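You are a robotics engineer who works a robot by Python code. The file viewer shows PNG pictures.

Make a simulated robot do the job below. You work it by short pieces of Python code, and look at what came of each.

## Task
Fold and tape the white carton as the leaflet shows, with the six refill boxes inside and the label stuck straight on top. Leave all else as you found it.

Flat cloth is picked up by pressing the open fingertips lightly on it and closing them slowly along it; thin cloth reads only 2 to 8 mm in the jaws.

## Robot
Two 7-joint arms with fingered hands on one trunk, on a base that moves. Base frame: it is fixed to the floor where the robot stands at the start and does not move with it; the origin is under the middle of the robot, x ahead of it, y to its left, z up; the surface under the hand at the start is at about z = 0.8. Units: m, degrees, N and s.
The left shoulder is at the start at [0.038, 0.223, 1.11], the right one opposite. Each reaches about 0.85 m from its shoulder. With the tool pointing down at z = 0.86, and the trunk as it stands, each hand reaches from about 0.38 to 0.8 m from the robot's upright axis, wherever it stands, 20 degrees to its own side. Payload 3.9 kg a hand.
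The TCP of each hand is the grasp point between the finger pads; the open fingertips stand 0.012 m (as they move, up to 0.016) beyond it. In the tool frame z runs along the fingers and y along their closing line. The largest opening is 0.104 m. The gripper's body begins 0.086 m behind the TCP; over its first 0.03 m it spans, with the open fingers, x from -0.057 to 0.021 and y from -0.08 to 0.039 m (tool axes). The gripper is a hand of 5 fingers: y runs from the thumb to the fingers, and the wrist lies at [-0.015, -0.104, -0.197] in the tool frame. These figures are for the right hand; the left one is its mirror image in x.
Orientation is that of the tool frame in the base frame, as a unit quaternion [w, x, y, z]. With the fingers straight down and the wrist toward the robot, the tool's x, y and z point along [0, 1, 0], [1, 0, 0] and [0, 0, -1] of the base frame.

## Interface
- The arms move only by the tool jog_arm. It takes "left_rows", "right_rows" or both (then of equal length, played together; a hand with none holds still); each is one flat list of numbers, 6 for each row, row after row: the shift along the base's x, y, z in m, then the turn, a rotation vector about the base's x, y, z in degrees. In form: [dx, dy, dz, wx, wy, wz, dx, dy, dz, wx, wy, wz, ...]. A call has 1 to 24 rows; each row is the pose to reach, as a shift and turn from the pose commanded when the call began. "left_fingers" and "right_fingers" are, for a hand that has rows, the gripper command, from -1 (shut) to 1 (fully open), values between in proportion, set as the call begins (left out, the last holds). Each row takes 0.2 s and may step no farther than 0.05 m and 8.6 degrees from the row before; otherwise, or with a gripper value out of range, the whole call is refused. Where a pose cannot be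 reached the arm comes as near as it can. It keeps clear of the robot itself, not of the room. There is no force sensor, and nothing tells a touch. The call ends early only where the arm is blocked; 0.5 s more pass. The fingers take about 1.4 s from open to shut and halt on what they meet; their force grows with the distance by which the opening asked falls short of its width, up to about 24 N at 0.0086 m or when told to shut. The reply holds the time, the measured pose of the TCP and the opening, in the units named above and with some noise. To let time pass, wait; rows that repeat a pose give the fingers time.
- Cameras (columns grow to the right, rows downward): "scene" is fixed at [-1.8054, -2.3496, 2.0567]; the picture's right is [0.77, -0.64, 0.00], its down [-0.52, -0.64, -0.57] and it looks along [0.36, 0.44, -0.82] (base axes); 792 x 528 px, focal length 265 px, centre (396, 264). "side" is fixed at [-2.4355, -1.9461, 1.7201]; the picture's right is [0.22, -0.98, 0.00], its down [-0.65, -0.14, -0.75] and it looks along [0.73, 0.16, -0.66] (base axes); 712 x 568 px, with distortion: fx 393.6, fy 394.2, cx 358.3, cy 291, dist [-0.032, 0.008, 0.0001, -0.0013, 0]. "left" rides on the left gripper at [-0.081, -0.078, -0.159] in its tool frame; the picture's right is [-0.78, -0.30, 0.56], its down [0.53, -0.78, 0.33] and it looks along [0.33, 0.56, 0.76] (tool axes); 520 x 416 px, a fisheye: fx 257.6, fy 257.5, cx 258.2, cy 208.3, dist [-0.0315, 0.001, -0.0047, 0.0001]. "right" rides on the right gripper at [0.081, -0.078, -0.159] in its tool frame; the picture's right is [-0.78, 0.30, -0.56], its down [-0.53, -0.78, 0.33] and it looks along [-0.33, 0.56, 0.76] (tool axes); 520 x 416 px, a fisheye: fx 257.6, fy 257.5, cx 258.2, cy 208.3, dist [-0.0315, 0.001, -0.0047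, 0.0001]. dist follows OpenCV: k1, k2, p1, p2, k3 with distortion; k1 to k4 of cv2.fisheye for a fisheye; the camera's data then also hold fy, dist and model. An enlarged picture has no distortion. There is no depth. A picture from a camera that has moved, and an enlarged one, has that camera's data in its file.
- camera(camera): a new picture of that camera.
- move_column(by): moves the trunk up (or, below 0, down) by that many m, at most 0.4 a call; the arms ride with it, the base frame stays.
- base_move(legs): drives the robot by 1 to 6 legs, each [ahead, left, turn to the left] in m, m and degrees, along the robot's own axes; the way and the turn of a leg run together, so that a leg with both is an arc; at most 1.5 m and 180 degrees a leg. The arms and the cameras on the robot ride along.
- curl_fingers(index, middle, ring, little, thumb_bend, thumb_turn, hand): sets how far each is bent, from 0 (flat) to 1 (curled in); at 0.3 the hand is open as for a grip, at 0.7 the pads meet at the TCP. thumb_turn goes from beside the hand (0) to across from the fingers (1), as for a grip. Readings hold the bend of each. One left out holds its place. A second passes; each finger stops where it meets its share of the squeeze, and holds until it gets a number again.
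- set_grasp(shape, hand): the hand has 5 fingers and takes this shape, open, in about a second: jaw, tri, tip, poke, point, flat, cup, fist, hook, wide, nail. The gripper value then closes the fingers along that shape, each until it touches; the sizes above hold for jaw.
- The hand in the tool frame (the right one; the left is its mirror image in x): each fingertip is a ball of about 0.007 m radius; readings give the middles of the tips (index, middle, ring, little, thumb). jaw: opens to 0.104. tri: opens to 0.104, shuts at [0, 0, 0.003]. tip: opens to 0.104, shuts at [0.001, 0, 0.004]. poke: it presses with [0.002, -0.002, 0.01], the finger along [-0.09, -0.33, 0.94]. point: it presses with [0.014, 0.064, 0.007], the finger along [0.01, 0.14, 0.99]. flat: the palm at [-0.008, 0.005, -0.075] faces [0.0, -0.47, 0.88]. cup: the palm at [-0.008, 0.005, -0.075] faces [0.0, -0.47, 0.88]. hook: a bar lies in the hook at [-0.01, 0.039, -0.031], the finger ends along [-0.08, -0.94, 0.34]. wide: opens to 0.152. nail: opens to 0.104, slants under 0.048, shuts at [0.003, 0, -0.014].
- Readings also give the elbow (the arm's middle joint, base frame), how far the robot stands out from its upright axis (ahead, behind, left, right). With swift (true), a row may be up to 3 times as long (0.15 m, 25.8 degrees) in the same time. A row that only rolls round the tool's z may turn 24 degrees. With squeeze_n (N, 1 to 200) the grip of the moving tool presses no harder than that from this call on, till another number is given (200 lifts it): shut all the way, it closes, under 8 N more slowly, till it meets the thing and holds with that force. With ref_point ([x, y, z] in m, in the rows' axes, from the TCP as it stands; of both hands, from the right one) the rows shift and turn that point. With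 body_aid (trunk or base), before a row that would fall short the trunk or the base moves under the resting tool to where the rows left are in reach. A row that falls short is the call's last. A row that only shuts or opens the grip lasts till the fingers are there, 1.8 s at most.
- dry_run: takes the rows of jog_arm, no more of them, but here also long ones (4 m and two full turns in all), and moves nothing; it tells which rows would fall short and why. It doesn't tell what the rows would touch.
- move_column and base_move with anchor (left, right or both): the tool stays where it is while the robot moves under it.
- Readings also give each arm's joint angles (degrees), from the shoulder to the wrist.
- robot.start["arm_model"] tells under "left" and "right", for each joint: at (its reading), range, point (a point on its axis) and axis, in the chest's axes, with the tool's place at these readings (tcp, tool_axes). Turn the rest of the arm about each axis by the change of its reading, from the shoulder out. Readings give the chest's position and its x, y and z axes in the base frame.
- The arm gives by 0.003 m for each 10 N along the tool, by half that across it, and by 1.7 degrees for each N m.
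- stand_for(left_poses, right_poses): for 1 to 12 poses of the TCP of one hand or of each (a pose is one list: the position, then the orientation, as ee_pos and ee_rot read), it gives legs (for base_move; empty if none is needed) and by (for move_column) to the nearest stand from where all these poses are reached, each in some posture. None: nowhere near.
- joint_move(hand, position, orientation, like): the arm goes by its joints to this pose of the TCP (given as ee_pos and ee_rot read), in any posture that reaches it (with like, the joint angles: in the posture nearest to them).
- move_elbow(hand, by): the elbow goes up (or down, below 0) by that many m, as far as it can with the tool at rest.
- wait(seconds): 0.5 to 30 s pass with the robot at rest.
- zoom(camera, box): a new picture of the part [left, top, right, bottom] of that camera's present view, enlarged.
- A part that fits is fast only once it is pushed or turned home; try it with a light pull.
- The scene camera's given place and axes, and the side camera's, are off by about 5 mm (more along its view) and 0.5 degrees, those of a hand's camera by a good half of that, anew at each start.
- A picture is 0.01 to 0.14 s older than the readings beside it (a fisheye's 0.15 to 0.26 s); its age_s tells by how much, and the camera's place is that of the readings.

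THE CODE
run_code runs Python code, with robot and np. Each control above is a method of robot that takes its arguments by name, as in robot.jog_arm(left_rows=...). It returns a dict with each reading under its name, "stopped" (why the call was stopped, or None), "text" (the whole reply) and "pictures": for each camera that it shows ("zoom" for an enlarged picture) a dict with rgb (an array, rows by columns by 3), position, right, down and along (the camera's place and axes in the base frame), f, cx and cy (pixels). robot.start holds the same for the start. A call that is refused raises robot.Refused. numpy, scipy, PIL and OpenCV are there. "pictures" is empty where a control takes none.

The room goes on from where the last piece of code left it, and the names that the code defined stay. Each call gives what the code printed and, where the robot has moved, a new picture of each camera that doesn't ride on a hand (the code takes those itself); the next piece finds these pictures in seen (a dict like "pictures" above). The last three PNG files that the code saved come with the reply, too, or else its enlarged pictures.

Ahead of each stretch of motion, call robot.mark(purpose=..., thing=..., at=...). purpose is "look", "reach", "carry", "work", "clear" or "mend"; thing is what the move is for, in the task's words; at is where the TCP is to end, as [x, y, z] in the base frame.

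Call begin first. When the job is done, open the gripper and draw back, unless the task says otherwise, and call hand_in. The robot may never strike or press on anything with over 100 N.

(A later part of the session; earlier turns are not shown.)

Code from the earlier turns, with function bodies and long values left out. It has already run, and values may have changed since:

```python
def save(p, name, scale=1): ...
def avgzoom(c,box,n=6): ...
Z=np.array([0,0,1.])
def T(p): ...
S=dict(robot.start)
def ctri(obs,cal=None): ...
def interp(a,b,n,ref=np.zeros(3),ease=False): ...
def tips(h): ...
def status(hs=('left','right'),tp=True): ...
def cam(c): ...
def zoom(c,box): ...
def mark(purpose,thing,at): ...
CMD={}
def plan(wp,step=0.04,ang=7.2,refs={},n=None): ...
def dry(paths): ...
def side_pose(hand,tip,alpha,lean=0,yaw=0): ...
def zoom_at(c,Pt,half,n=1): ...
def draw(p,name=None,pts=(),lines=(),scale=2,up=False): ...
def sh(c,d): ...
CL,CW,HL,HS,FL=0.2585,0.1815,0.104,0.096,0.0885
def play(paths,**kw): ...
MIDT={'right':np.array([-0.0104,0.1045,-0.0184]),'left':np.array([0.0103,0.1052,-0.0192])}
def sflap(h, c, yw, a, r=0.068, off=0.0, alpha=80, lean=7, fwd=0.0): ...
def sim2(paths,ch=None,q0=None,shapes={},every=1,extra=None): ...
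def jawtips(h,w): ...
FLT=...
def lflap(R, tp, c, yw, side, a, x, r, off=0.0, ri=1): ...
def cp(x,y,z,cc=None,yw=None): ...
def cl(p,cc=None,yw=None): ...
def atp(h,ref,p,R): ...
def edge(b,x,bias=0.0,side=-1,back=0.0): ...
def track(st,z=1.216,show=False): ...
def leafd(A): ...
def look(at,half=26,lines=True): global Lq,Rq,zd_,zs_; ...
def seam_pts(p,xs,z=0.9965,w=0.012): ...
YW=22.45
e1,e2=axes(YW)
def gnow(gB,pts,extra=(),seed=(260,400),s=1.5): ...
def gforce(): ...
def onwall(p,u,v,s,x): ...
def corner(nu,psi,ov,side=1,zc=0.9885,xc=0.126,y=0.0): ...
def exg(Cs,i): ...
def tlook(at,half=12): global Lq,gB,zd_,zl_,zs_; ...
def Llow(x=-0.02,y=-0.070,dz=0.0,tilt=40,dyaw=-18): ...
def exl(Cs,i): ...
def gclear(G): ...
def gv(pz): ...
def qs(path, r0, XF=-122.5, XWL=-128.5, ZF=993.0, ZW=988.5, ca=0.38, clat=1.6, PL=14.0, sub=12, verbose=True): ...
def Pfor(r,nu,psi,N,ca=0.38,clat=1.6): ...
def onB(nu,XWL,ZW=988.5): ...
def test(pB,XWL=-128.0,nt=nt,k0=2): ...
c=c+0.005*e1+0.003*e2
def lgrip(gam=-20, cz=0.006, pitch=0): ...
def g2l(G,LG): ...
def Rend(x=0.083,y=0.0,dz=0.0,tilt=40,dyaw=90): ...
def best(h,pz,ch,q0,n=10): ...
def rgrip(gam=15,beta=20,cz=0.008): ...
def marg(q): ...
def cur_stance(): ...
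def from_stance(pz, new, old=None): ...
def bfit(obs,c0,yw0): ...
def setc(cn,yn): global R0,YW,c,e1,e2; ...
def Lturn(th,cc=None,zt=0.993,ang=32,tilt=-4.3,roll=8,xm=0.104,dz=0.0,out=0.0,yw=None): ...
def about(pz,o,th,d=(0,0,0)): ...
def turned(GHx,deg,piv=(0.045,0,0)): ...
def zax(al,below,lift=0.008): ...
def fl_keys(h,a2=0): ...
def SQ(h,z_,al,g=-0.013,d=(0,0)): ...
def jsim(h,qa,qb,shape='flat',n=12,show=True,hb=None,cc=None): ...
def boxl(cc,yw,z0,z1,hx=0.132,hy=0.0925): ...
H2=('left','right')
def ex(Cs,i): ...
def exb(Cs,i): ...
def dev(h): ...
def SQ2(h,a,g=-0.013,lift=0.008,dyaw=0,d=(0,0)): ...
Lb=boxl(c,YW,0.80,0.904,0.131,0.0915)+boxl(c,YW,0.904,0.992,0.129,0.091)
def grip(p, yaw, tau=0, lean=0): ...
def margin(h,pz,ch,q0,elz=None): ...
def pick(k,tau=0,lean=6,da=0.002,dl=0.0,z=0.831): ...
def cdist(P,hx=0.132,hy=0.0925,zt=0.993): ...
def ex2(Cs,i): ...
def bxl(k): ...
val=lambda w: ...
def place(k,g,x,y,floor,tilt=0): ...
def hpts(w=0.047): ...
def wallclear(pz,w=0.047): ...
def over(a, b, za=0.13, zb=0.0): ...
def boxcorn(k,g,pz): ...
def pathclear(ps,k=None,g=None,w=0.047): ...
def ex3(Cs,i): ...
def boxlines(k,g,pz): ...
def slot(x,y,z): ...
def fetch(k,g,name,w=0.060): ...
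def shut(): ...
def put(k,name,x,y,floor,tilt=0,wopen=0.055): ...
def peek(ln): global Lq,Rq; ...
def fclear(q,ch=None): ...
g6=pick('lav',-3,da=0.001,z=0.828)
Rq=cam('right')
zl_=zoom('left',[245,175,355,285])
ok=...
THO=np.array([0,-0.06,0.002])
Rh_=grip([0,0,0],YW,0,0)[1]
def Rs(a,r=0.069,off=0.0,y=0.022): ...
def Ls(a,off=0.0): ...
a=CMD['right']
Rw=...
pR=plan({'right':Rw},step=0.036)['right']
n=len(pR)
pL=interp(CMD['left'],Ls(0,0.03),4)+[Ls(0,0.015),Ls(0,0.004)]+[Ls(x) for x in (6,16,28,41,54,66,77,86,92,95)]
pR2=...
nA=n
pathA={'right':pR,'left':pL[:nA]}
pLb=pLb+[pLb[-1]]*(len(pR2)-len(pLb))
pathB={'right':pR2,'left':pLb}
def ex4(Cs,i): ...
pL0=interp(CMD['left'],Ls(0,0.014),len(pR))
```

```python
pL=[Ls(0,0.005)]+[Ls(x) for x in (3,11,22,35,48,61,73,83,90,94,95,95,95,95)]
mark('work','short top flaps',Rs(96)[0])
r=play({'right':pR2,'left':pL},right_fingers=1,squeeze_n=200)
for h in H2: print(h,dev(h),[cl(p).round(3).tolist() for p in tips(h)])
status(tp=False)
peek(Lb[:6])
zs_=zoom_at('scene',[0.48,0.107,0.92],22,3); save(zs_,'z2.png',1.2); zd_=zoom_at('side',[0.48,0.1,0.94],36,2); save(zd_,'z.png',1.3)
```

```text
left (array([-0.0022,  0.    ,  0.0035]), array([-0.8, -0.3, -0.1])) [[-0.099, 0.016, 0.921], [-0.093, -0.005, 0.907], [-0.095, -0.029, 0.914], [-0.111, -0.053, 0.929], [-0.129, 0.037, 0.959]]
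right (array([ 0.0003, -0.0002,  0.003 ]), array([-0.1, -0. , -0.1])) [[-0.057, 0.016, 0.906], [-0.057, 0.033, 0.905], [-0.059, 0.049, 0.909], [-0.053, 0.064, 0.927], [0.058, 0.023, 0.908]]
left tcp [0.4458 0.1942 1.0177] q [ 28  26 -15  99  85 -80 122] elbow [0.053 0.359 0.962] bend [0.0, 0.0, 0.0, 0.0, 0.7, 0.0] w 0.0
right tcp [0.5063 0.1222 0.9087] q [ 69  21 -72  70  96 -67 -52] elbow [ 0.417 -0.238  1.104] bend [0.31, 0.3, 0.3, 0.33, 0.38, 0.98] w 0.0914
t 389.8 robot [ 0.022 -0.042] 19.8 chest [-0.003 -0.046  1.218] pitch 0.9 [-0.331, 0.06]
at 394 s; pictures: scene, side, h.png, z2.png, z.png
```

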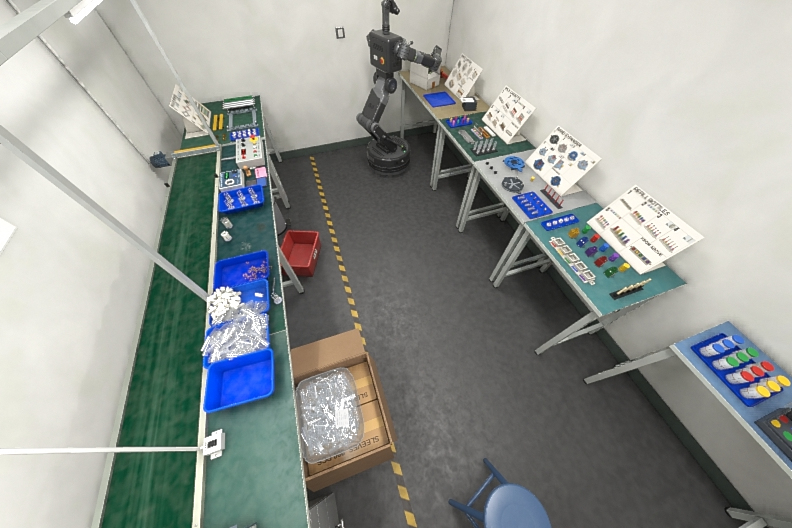

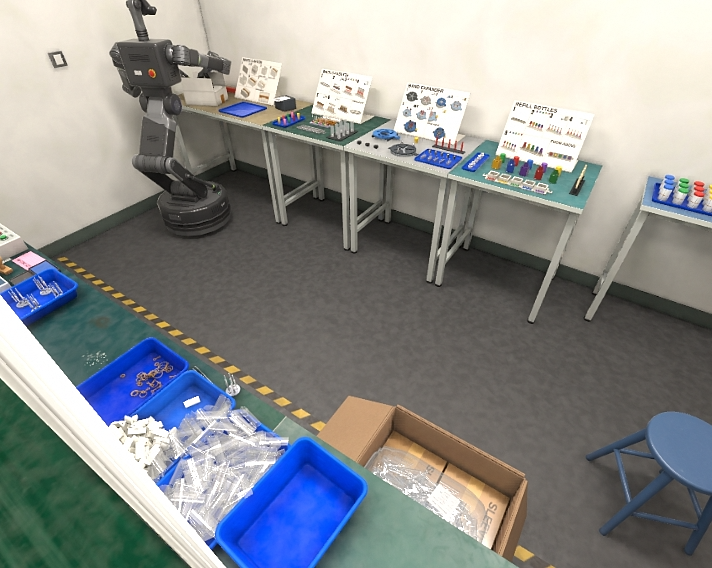

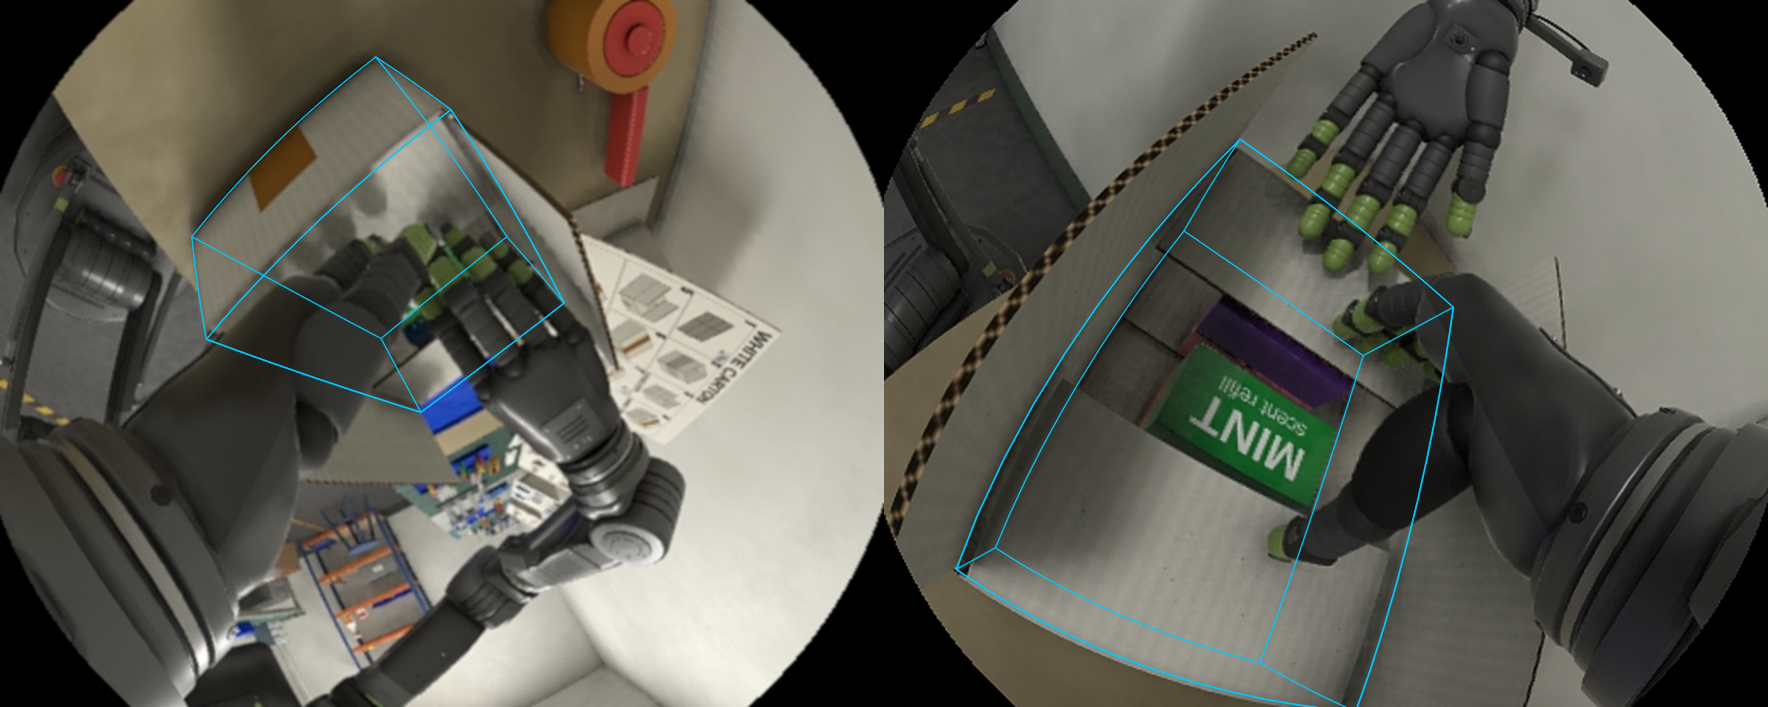

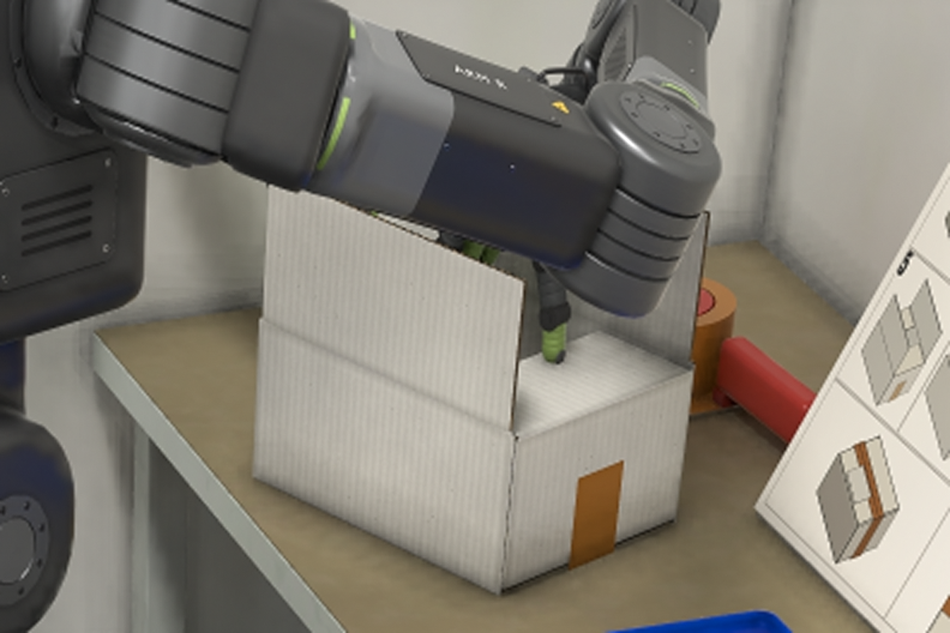

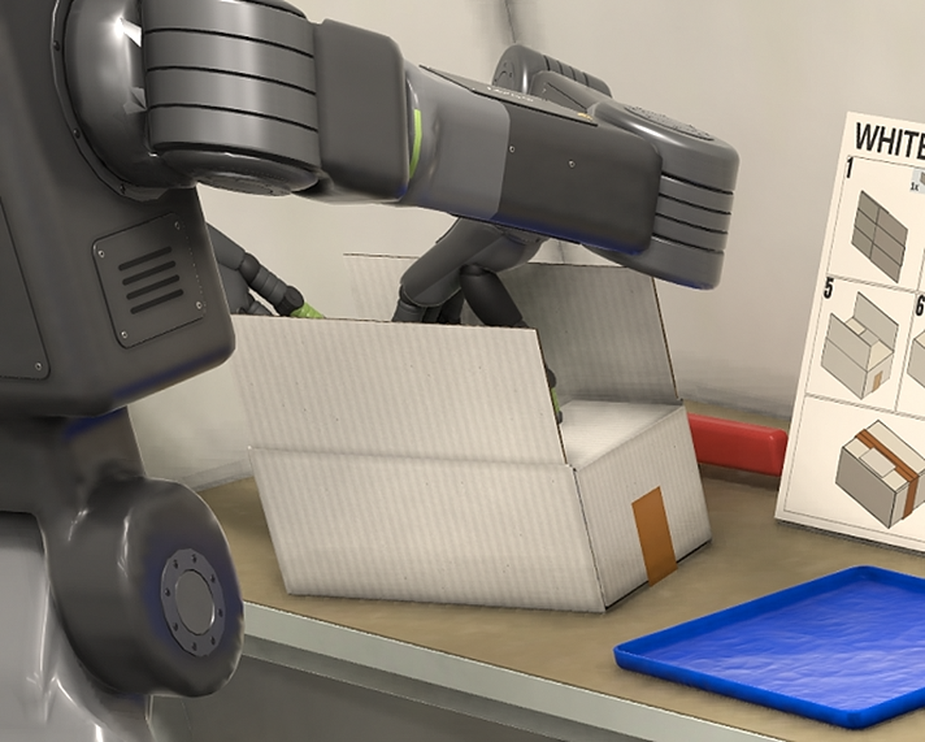

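```python
def LR(al,lean): return side_pose('left',[0,0,0],al,lean,YW)[1]
def Ln(b,off=0.0,x=-0.085):
    s=np.clip(b/91,0,1); return lflap(LR(88-20*s**1.5,35-7*s),FLT['left'],c,YW,-1,b,x,0.066-0.004*s,off)
def Lt(x,y,z,al=85,lean=35): return atp('left',MIDT['left'],cp(x,y,z),LR(al,lean))
wpL=[Lt(-0.118,-0.004,0.926,83),Lt(-0.162,-0.03,0.95,85),Lt(-0.168,-0.10,0.968,87),Lt(-0.148,-0.14,0.972,88),Ln(0,0.016,-0.10),Ln(0,0.005)]
pa=plan({'left':wpL},step=0.032,refs={'left':MIDT['left']})['left']
pb=[Ln(b) for b in (3,10,19,29,39,48,55,58)]
def tipclear(pz):
    l=np.array([cl(p) for p in pz[0]+np.vstack([FLT['left'],[[-0.0395,0.058,-0.058]]])@pz[1].T])
    return np.sqrt(np.maximum(np.abs(l[:,0])-0.128,0)**2+(l[:,1]+0.091)**2+np.maximum(l[:,2]-0.995,0)**2).min()-0.0085
print(len(pa),[round(tipclear(p)*1000) for p in pa])
print('thumb in tool',S['left_fingertips'][4])
q=sim2({'left':pa+pb},shapes={'left':'flat'},every=2,extra=ex4)
for b in (0,58,91): print(b,[cl(p).round(3).tolist() for p in Ln(b)[0]+np.array(S['left_fingertips'])@Ln(b)[1].T])
dry({'left':pa+pb})
```

```text
10 [32, 31, 40, 38, 35, 33, 29, 22, 14, 6]
thumb in tool [-0.0402, 0.0567, -0.0467]
0 l [ 30  27 -15  98  85 -81 122] e0.000 el[0.06 0.37 0.97]  | 0.038 fing-fing Lmaxv 0.436
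2 l [ 30  33 -10 100  92 -87 123] e0.000 el[0.04 0.39 0.99]  | 0.090 fing-fing Lmaxv 0.469
4 l [ 23  38  -4 111  98 -89 129] e0.000 el[-0.    0.4   0.99]  | 0.131 fing-palm Lmaxv 0.474
6 l [ 16  39  -1 123  99 -88 137] e0.000 el[-0.03  0.4   0.98]  | 0.160 fing-palm Lmaxv 0.471
8 l [ 22  34 -11 125  91 -84 143] e0.000 el[0.   0.39 0.97]  | 0.126 fing-palm Lmaxv 0.455
10 l [ 25  32 -13 122  90 -85 143] e0.000 el[0.02 0.38 0.97]  | 0.107 fing-palm Lmaxv 0.452
12 l [ 29  31 -15 119  88 -85 142] e0.000 el[0.04 0.38 0.98]  | 0.086 fing-palm Lmaxv 0.453
14 l [ 30  30 -17 116  83 -83 140] e0.000 el[0.05 0.38 0.98]  | 0.062 fing-palm Lmaxv 0.450
16 l [ 29  30 -18 115  78 -80 137] e0.000 el[0.04 0.38 0.97]  | 0.049 fing-palm Lmaxv 0.445
17 l [ 28  30 -18 116  77 -80 136] e0.000 el[0.04 0.37 0.97]  | 0.048 fing-palm Lmaxv 0.444
0 [[-0.092, -0.099, 0.981], [-0.087, -0.122, 0.968], [-0.09, -0.145, 0.978], [-0.107, -0.167, 0.995], [-0.119, -0.073, 1.018]]
58 [[-0.093, -0.023, 0.959], [-0.087, -0.043, 0.943], [-0.087, -0.067, 0.949], [-0.101, -0.093, 0.964], [-0.119, -0.005, 1.002]]
91 [[-0.094, -0.013, 0.929], [-0.087, -0.03, 0.91], [-0.085, -0.055, 0.912], [-0.096, -0.084, 0.923], [-0.119, -0.004, 0.975]]
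dry: every row is in reach
at 396 s; pictures: scene, side
```

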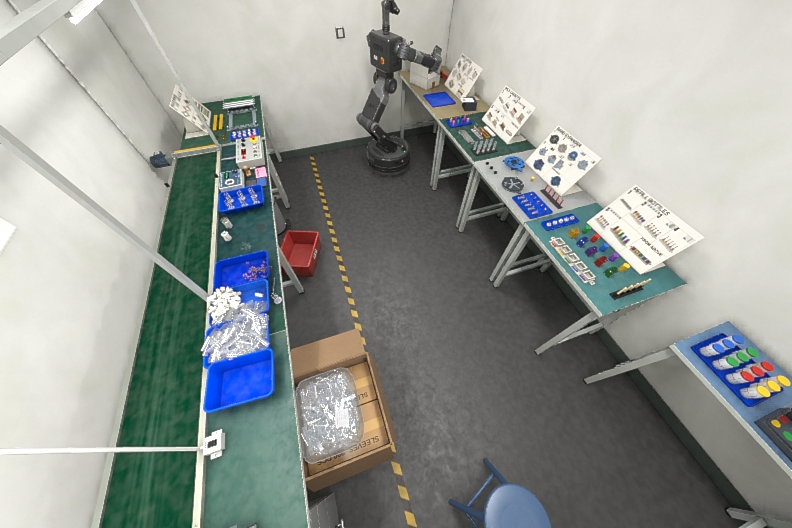

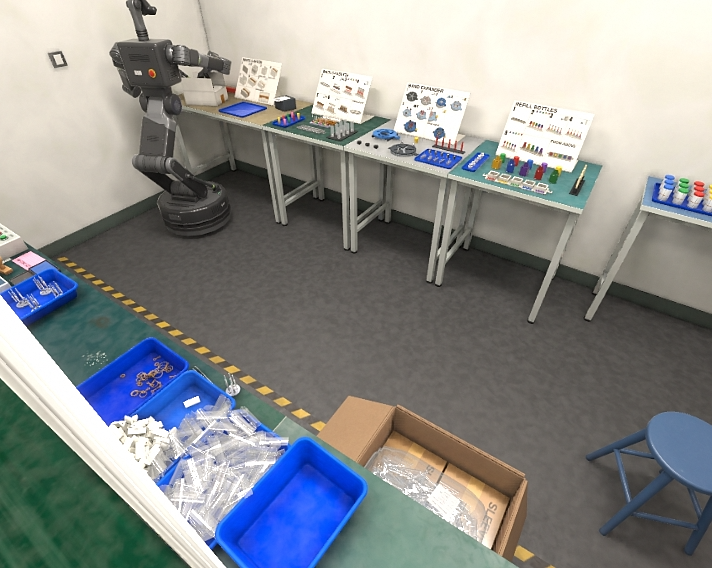

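```python
pb=[Ln(b) for b in (3,10,19,29,39,48,56,62,65)]
mark('work','near long top flap',Ln(91)[0])
r=play({'left':pa+pb})
for h in H2: print(h,dev(h),[cl(p).round(3).tolist() for p in tips(h)])
status(tp=False)
def flapl(b,side=-1):
    return [[edge(b,-0.127,0,side,FL),edge(b,-0.127,0,side),edge(b,0.127,0,side),edge(b,0.127,0,side,FL)]]
peek(Lb[:6]+flapl(65))
zs_=zoom_at('scene',[0.48,0.107,0.92],22,3); draw(zs_,'z2.png',lines=Lb[:6]+flapl(65),scale=1.2)
```

```text
left (array([-0.0031,  0.0027,  0.0021]), array([-0.2,  0.8,  0.3])) [[-0.096, -0.022, 0.959], [-0.088, -0.042, 0.942], [-0.091, -0.066, 0.944], [-0.104, -0.093, 0.959], [-0.123, -0.006, 0.998]]
right (array([-0.0002,  0.0014,  0.0047]), array([ 0.1,  0. , -0.1])) [[-0.059, 0.016, 0.908], [-0.059, 0.034, 0.907], [-0.06, 0.05, 0.911], [-0.056, 0.064, 0.93], [0.057, 0.022, 0.909]]
left tcp [0.4105 0.1636 1.0481] q [ 27  30 -18 116  76 -79 137] elbow [0.037 0.374 0.971] bend [0.03, 0.0, 0.0, 0.0, 0.7, 0.0] w 0.096
right tcp [0.5059 0.1239 0.9104] q [ 69  21 -72  70  96 -67 -52] elbow [ 0.42  -0.237  1.106] bend [0.31, 0.3, 0.3, 0.31, 0.38, 0.97] w 0.0908
t 400.6 robot [ 0.022 -0.042] 19.8 chest [-0.006 -0.046  1.216] pitch 0.8 [-0.331, 0.06]
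at 403 s; pictures: scene, side, h.png, z2.png
```

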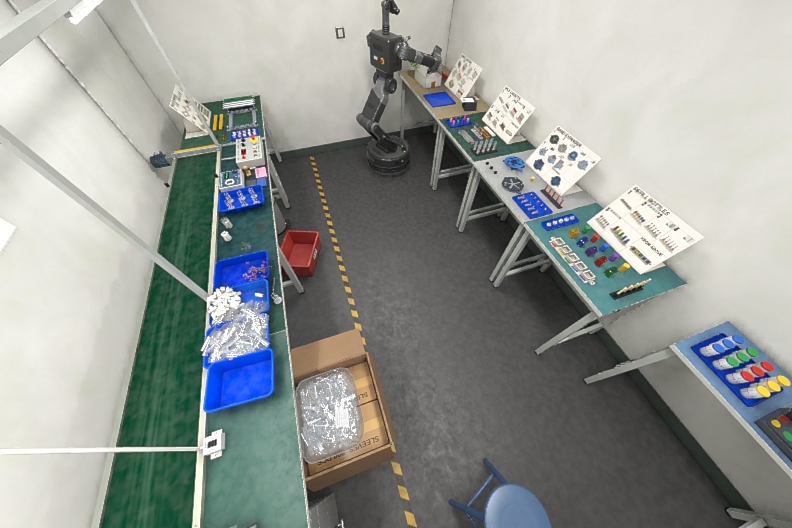

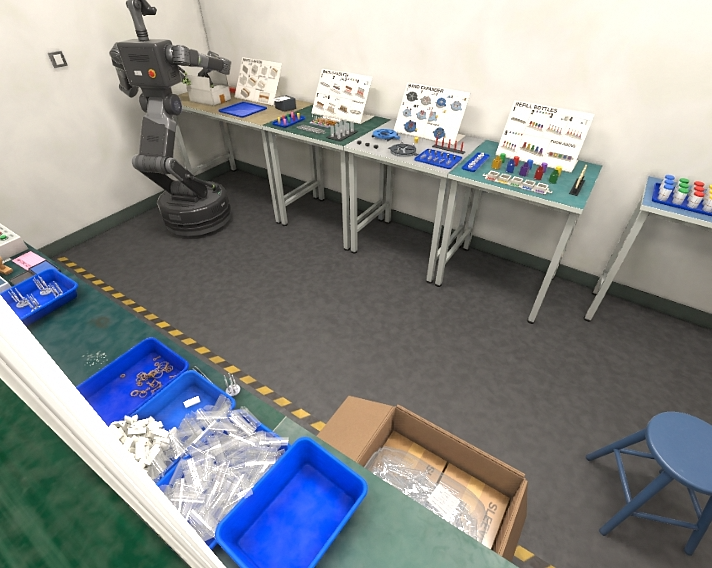

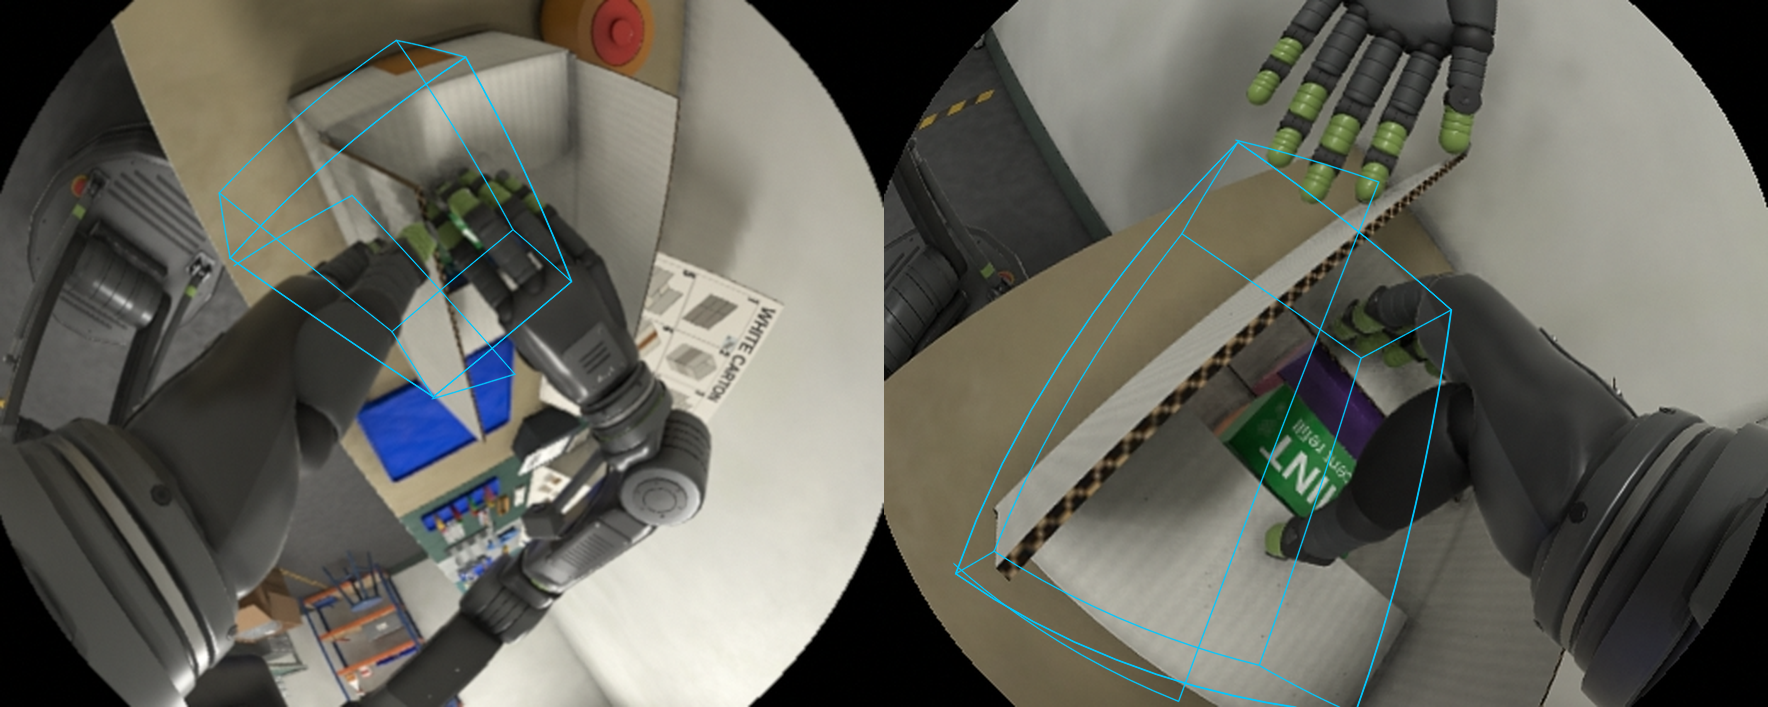

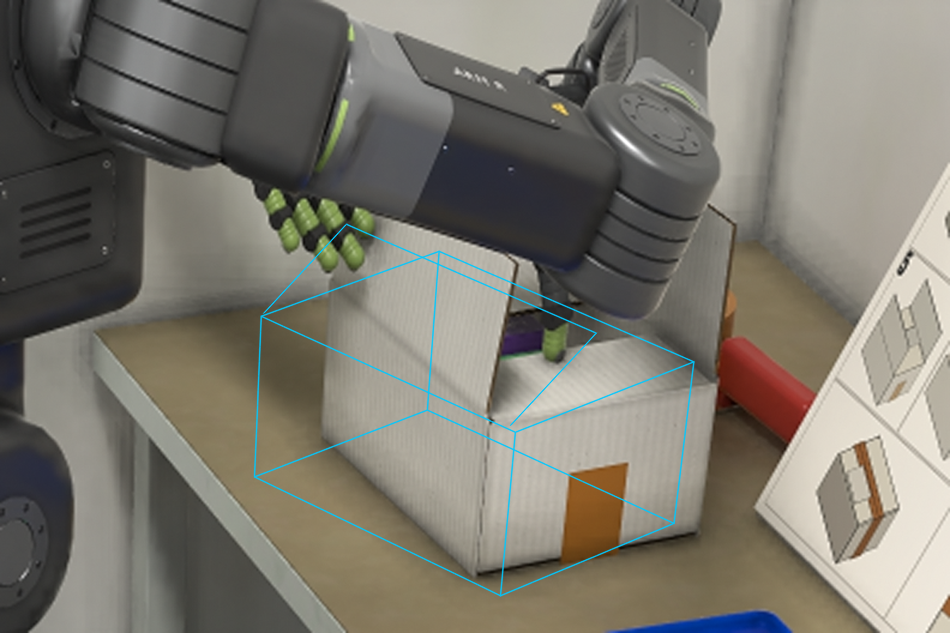

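```python
zs_=zoom_at('scene',[0.50,0.12,0.90],20,5); save(zs_,'z2.png',1.4); zd_=zoom_at('side',[0.50,0.12,0.91],32,4); save(zd_,'z.png',1.5)
zl_=avgzoom('left',[150,0,410,270],2); save(zl_,'h.png',2.0); print(zl_['rgb'].shape,zs_['rgb'].shape,zd_['rgb'].shape)
```

```text
(520, 520, 3) (528, 792, 3) (571, 712, 3)
at 410 s; pictures: z2.png, z.png, h.png
```

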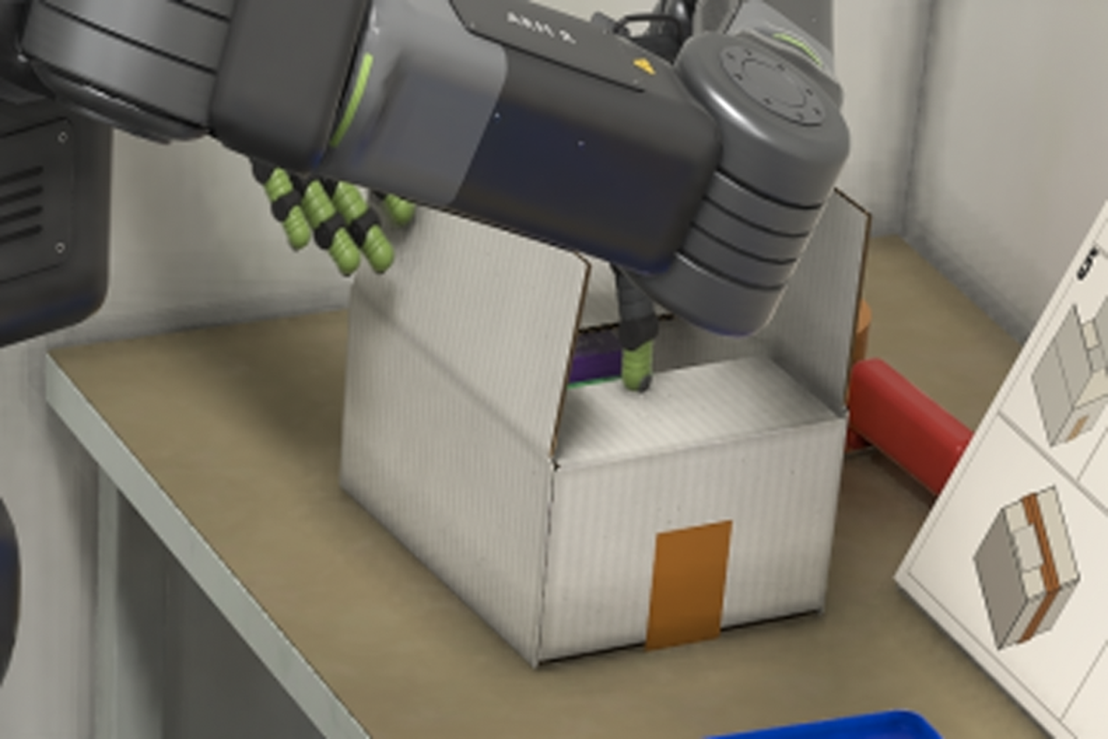

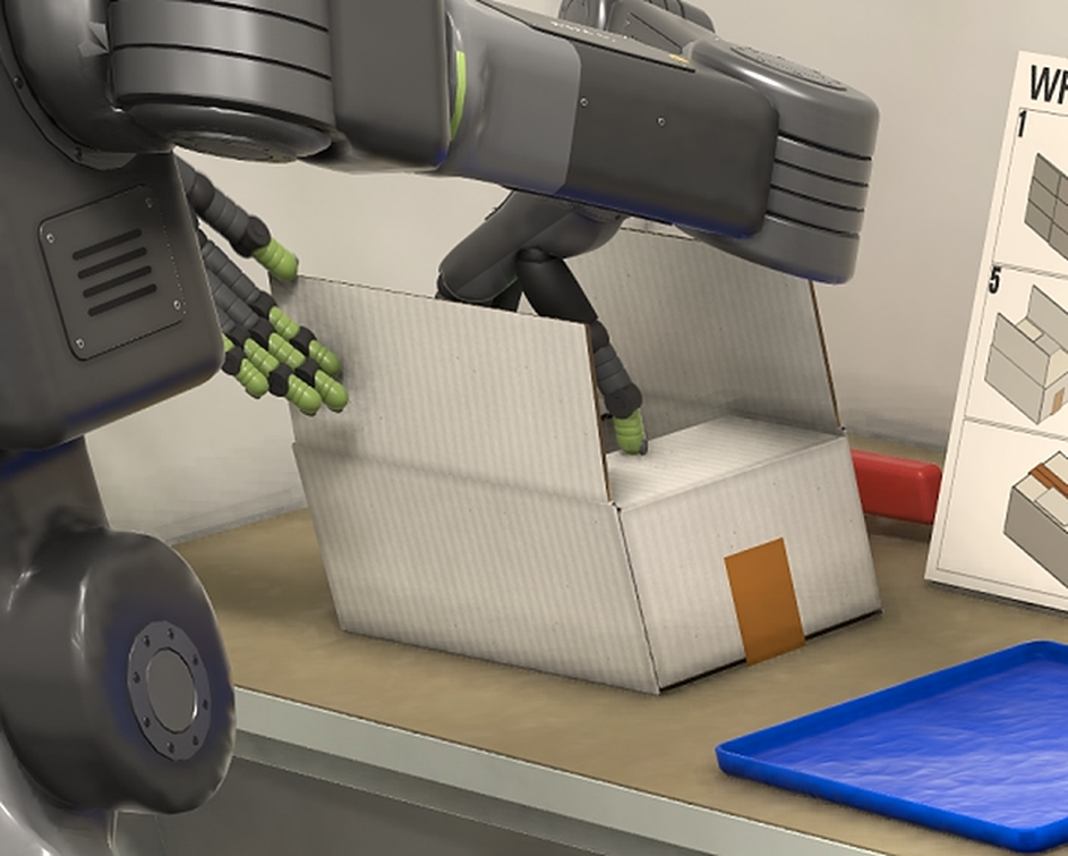

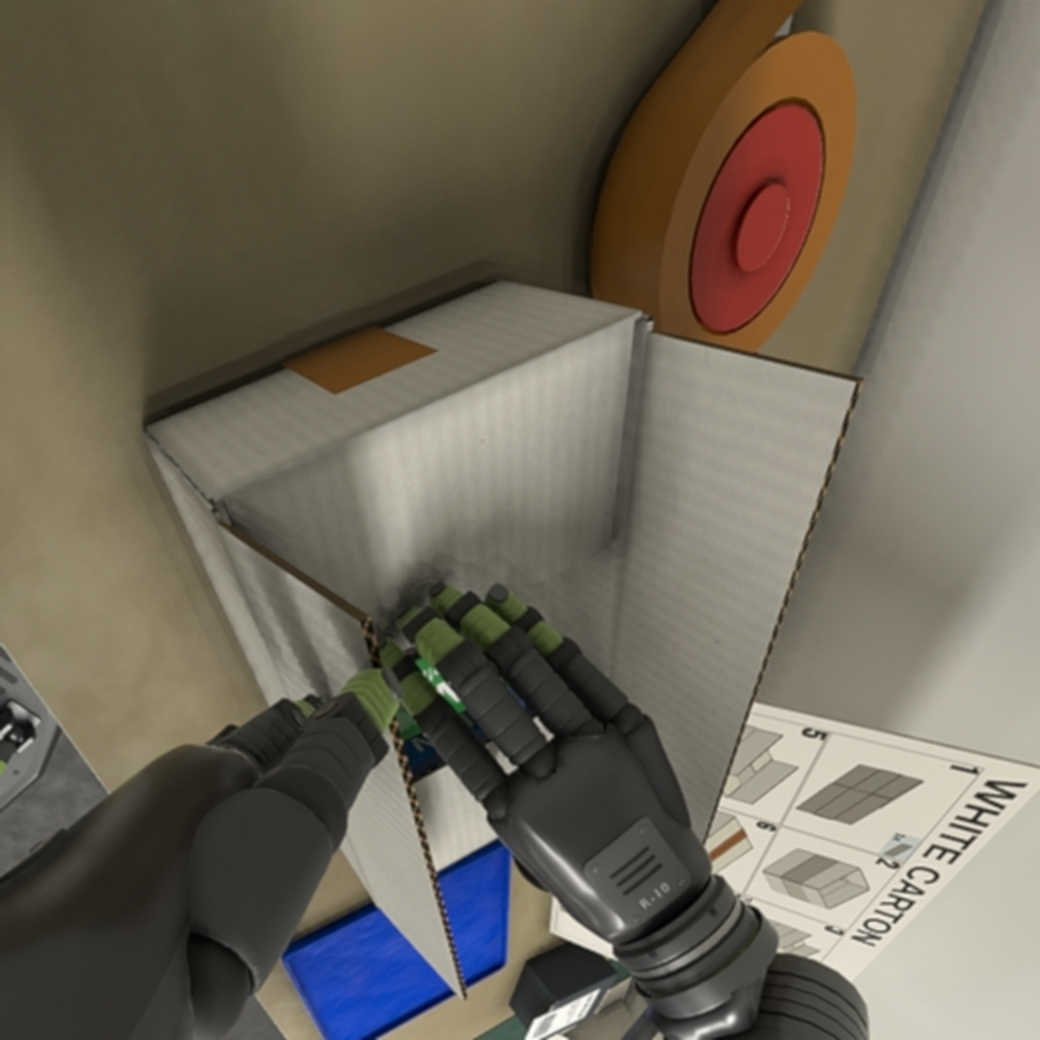

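```python
cOld,yOld=c.copy(),YW
obs=[(zd_,343,630,1.5,(-0.1305,-0.0925,0.801)),(zd_,659,693,1.5,(0.131,-0.0925,0.801)),(zd_,882,611,1.5,(0.131,0.0925,0.801)),(zs_,342,486,1.4,(-0.1305,-0.0925,0.801)),(zs_,537,665,1.4,(0.131,-0.0925,0.801)),(zs_,824,611,1.4,(0.131,0.0925,0.801)),(zl_,146,430,2,(-0.131,-0.0925,0.802)),(zl_,497,280,2,(-0.131,0.0925,0.802))]
cn,yn=bfit(obs,c,5); setc(cn,yn)
for o in ([(zd_,588,324,1.5),(zs_,587,258,1.4),(zl_,463,997,2)],[(zd_,272,271,1.5),(zl_,368,619,2)],[(zd_,615,504,1.5),(zs_,553,458,1.4)],[(zd_,294,443,1.5),(zl_,220,515,2)],[(zs_,768,357,1.4),(zd_,735,415,1.5)],[(zl_,862,379,2)]):
    if len(o)>1:
        r_=ctri(o); print(np.round(cl(T(r_[0]) if isinstance(r_,tuple) else T(r_)),4), r_[1] if isinstance(r_,tuple) else '')
for h in H2: print(h,[cl(p).round(3).tolist() for p in tips(h)])
Lb=boxl(c,YW,0.80,0.904,0.131,0.0915)
draw(zl_,'h.png',lines=Lb+flapl(12)+flapl(0,1),scale=2); draw(zs_,'z2.png',lines=Lb+flapl(12),scale=1.4)
```

```text
res [0.5 1.1 0.6 1.5 0.8 0.8 1.6 2.5] c [0.5265 0.1268] yaw 3.98
[ 0.1244 -0.0791  0.9925] [0.0014, 0.0018, 0.0017]
[-0.1257 -0.078   0.9928] [0.0006, 0.0006]
[ 0.1269 -0.0907  0.9024] [0.0006, 0.0006]
[-0.1289 -0.0914  0.9043] [0.0014, 0.0014]
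[0.0485 0.0855 0.9015] [0.0001, 0.0001]
left [[-0.075, -0.093, 0.959], [-0.062, -0.109, 0.942], [-0.057, -0.133, 0.944], [-0.061, -0.163, 0.959], [-0.107, -0.086, 0.998]]
right [[-0.053, -0.045, 0.908], [-0.058, -0.029, 0.907], [-0.064, -0.014, 0.911], [-0.065, 0.001, 0.93], [0.056, -0.004, 0.909]]
at 410 s; pictures: h.png, z2.png
```

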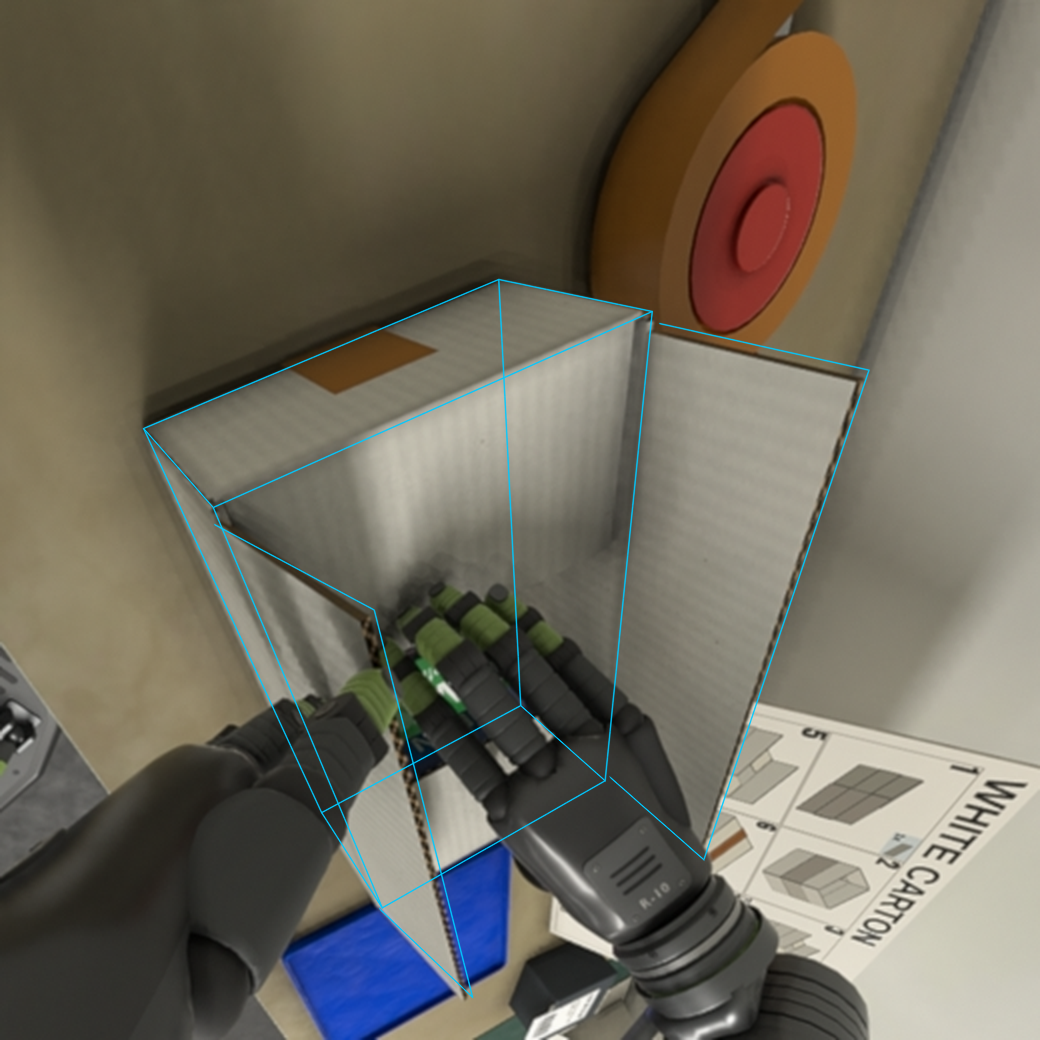

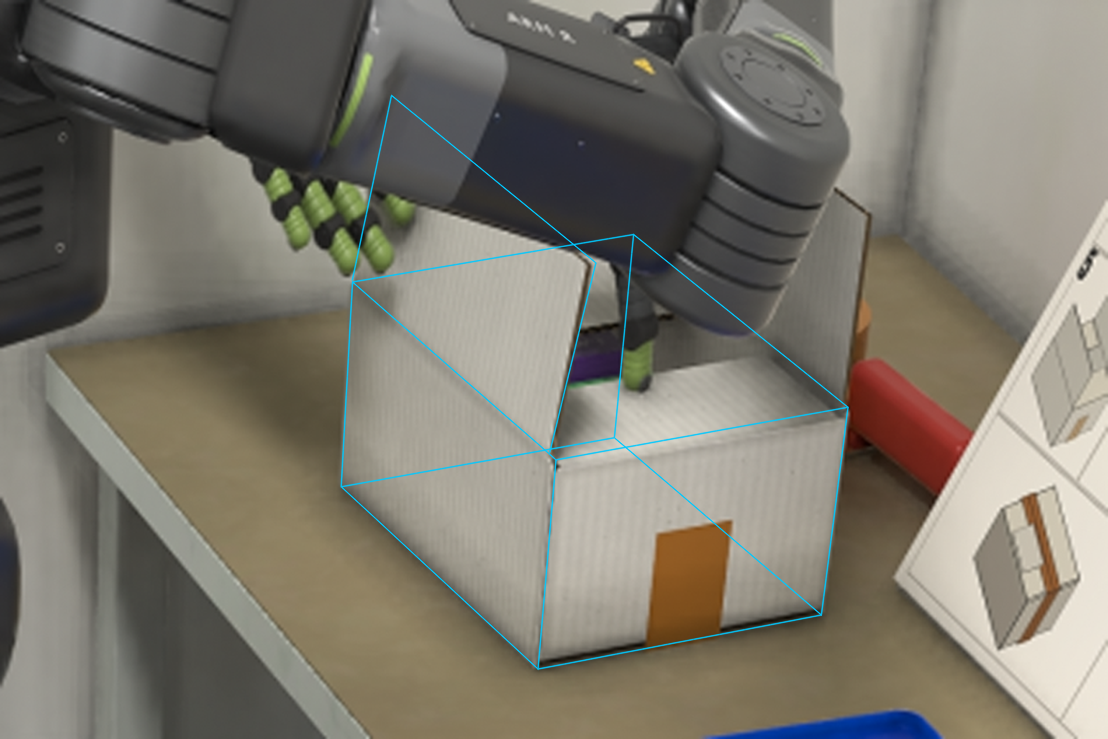

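```python
MIO=jawtips('right',0.104)[1]
def Rw_(ref,P,yaw,tau): 
    R=grip([0,0,0],yaw,tau,0)[1]; return np.array(P)-R@ref,R
Pt0=CMD['right'][0]+CMD['right'][1]@THO; print('thumb cmd',cl(Pt0).round(4))
zlo,zhi=0.8915,0.9027; tt=np.degrees(np.arcsin((zhi-zlo+0.002)/0.12))
W=[Rw_(THO,[Pt0[0],Pt0[1],z_],yOld,t_) for z_,t_ in ((0.897,-tt*0.55),(zlo,-tt))]
W+=[Rw_(THO,[Pt0[0],Pt0[1],zlo],y_,-tt) for y_ in yOld+(YW-13-yOld)*np.array([0.12,0.33,0.57,0.8,0.95,1])]
Pm=W[-1][0]+W[-1][1]@MIO
t2=np.degrees(np.arcsin((zhi-zlo-0.002)/0.12))
W+=[Rw_(MIO,[Pm[0],Pm[1],0.894],YW-13,-1),Rw_(MIO,[Pm[0],Pm[1],zlo],YW-12,t2)]+[Rw_(MIO,[Pm[0],Pm[1],zlo],YW+d_,t2) for d_ in (-7,-2,0)]+[Rw_(MIO,[Pm[0],Pm[1],zlo+0.001],YW,-1)]
for pz in W: print([cl(p).round(3).tolist() for p in (pz[0]+jawtips('right',0.104)@pz[1].T)[[0,1,3,4]]])
def Ln(b,off=0.0,x=-0.072):
    s=np.clip(b/91,0,1); return lflap(LR(88-20*s**1.5,35-7*s),FLT['left'],c,YW,-1,b,x,0.069-0.013*s**1.3,off)
Lw=plan({'left':[sh(CMD['left'],-0.016*e2+[0,0,0.006]),Ln(0,0.008)]},n=len(W),refs={'left':MIDT['left']})['left']
print([round(tipclear(p)*1000) for p in Lw])
q=sim2({'right':W,'left':Lw},shapes={'left':'flat'},every=3,extra=ex4)
```

```text
thumb cmd [ 0.0598 -0.0019  0.9037]
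[[-0.051, -0.045, 0.903], [-0.057, -0.029, 0.902], [-0.063, 0.003, 0.925], [0.06, -0.002, 0.897]]
[[-0.051, -0.045, 0.904], [-0.056, -0.029, 0.903], [-0.062, 0.003, 0.925], [0.06, -0.002, 0.892]]
[[-0.053, -0.037, 0.904], [-0.058, -0.021, 0.903], [-0.061, 0.011, 0.925], [0.06, -0.002, 0.892]]
[[-0.057, -0.024, 0.904], [-0.059, -0.007, 0.903], [-0.059, 0.025, 0.925], [0.06, -0.002, 0.892]]
[[-0.059, -0.009, 0.904], [-0.059, 0.008, 0.903], [-0.055, 0.04, 0.925], [0.06, -0.002, 0.892]]
[[-0.058, 0.006, 0.904], [-0.057, 0.023, 0.903], [-0.048, 0.054, 0.925], [0.06, -0.002, 0.892]]
[[-0.057, 0.016, 0.904], [-0.054, 0.032, 0.903], [-0.043, 0.063, 0.925], [0.06, -0.002, 0.892]]
[[-0.057, 0.019, 0.904], [-0.053, 0.035, 0.903], [-0.042, 0.066, 0.925], [0.06, -0.002, 0.892]]
[[-0.057, 0.019, 0.895], [-0.053, 0.035, 0.894], [-0.044, 0.066, 0.917], [0.06, -0.002, 0.894]]
[[-0.057, 0.019, 0.892], [-0.053, 0.035, 0.892], [-0.046, 0.067, 0.915], [0.06, 0.0, 0.903]]
[[-0.055, 0.019, 0.892], [-0.053, 0.035, 0.892], [-0.049, 0.067, 0.915], [0.063, 0.01, 0.903]]
[[-0.054, 0.018, 0.892], [-0.053, 0.035, 0.892], [-0.052, 0.067, 0.915], [0.065, 0.02, 0.903]]
[[-0.053, 0.018, 0.892], [-0.053, 0.035, 0.892], [-0.053, 0.067, 0.915], [0.065, 0.024, 0.903]]
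[[-0.053, 0.018, 0.893], [-0.053, 0.035, 0.892], [-0.051, 0.067, 0.915], [0.066, 0.024, 0.892]]
[-6, 6, 10, 11, 11, 11, 11, 11, 11, 10, 10, 10, 9, 9]
0 r [ 67  22 -70  69  98 -66 -56] e0.000 el[ 0.41 -0.24  1.1 ] l [ 27  30 -18 117  75 -78 136] e0.000 el[0.03 0.37 0.97]  | 0.055 fing-palm Lmaxv 0.443
3 r [ 65  25 -70  73  95 -58 -46] e0.000 el[ 0.41 -0.26  1.09] l [ 29  31 -16 117  82 -82 136] e0.000 el[0.04 0.38 0.98]  | 0.083 fing-palm Lmaxv 0.453
6 r [ 65  28 -73  80  80 -48 -18] e0.000 el[ 0.41 -0.28  1.09] l [ 34  31 -17 110  90 -88 131] e0.000 el[0.06 0.39 0.99]  | 0.109 fing-palm Lmaxv 0.457
9 r [ 71  22 -77  74  79 -58 -15] e0.000 el[ 0.42 -0.24  1.11] l [ 38  30 -18 102  96 -93 126] e0.000 el[0.08 0.39 1.  ]  | 0.107 fing-cam Lmaxv 0.458
12 r [ 71  20 -75  65  88 -62 -36] e0.000 el[ 0.42 -0.23  1.11] l [ 42  28 -19  93 101 -99 121] e0.000 el[0.1  0.39 1.01]  | 0.117 fing-palm Lmaxv 0.456
13 r [ 68  22 -72  67  90 -58 -39] e0.000 el[ 0.41 -0.24  1.1 ] l [  43   28  -20   92  101 -100  120] e0.000 el[0.1  0.39 1.01]  | 0.120 fing-palm Lmaxv 0.456
at 410 s; pictures: none, as the robot has not moved
```

```python
mark('mend','short top flaps',W[-1][0])
r=play({'right':W,'left':Lw})
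for h in H2: print(h,dev(h),[cl(p).round(3).tolist() for p in tips(h)])
status(tp=False)
peek(Lb+flapl(0))
zs_=zoom_at('scene',[0.50,0.12,0.90],20,3); draw(zs_,'z2.png',lines=Lb,scale=1.4)
```

```text
left (array([ 0.0007,  0.0013, -0.001 ]), array([-0.3,  0.2,  0.3])) [[-0.076, -0.108, 0.985], [-0.072, -0.129, 0.973], [-0.077, -0.153, 0.98], [-0.095, -0.175, 0.997], [-0.107, -0.08, 1.019]]
right (array([-0.0002,  0.001 ,  0.0029]), array([ 0.4,  0.1, -0.3])) [[-0.054, 0.018, 0.897], [-0.054, 0.036, 0.896], [-0.055, 0.052, 0.9], [-0.05, 0.066, 0.919], [0.06, 0.024, 0.896]]
left tcp [0.4006 0.1853 1.081 ] q [  42   28  -20   93  102 -100  121] elbow [0.102 0.385 1.011] bend [0.01, 0.0, 0.0, 0.0, 0.7, 0.0] w 0.0
right tcp [0.5511 0.1236 0.8984] q [ 68  22 -73  68  90 -58 -37] elbow [ 0.414 -0.248  1.105] bend [0.31, 0.3, 0.3, 0.31, 0.38, 0.97] w 0.0898
t 414.4 robot [ 0.022 -0.042] 19.8 chest [-0.004 -0.046  1.217] pitch 0.9 [-0.331, 0.06]
at 417 s; pictures: scene, side, h.png, z2.png
```

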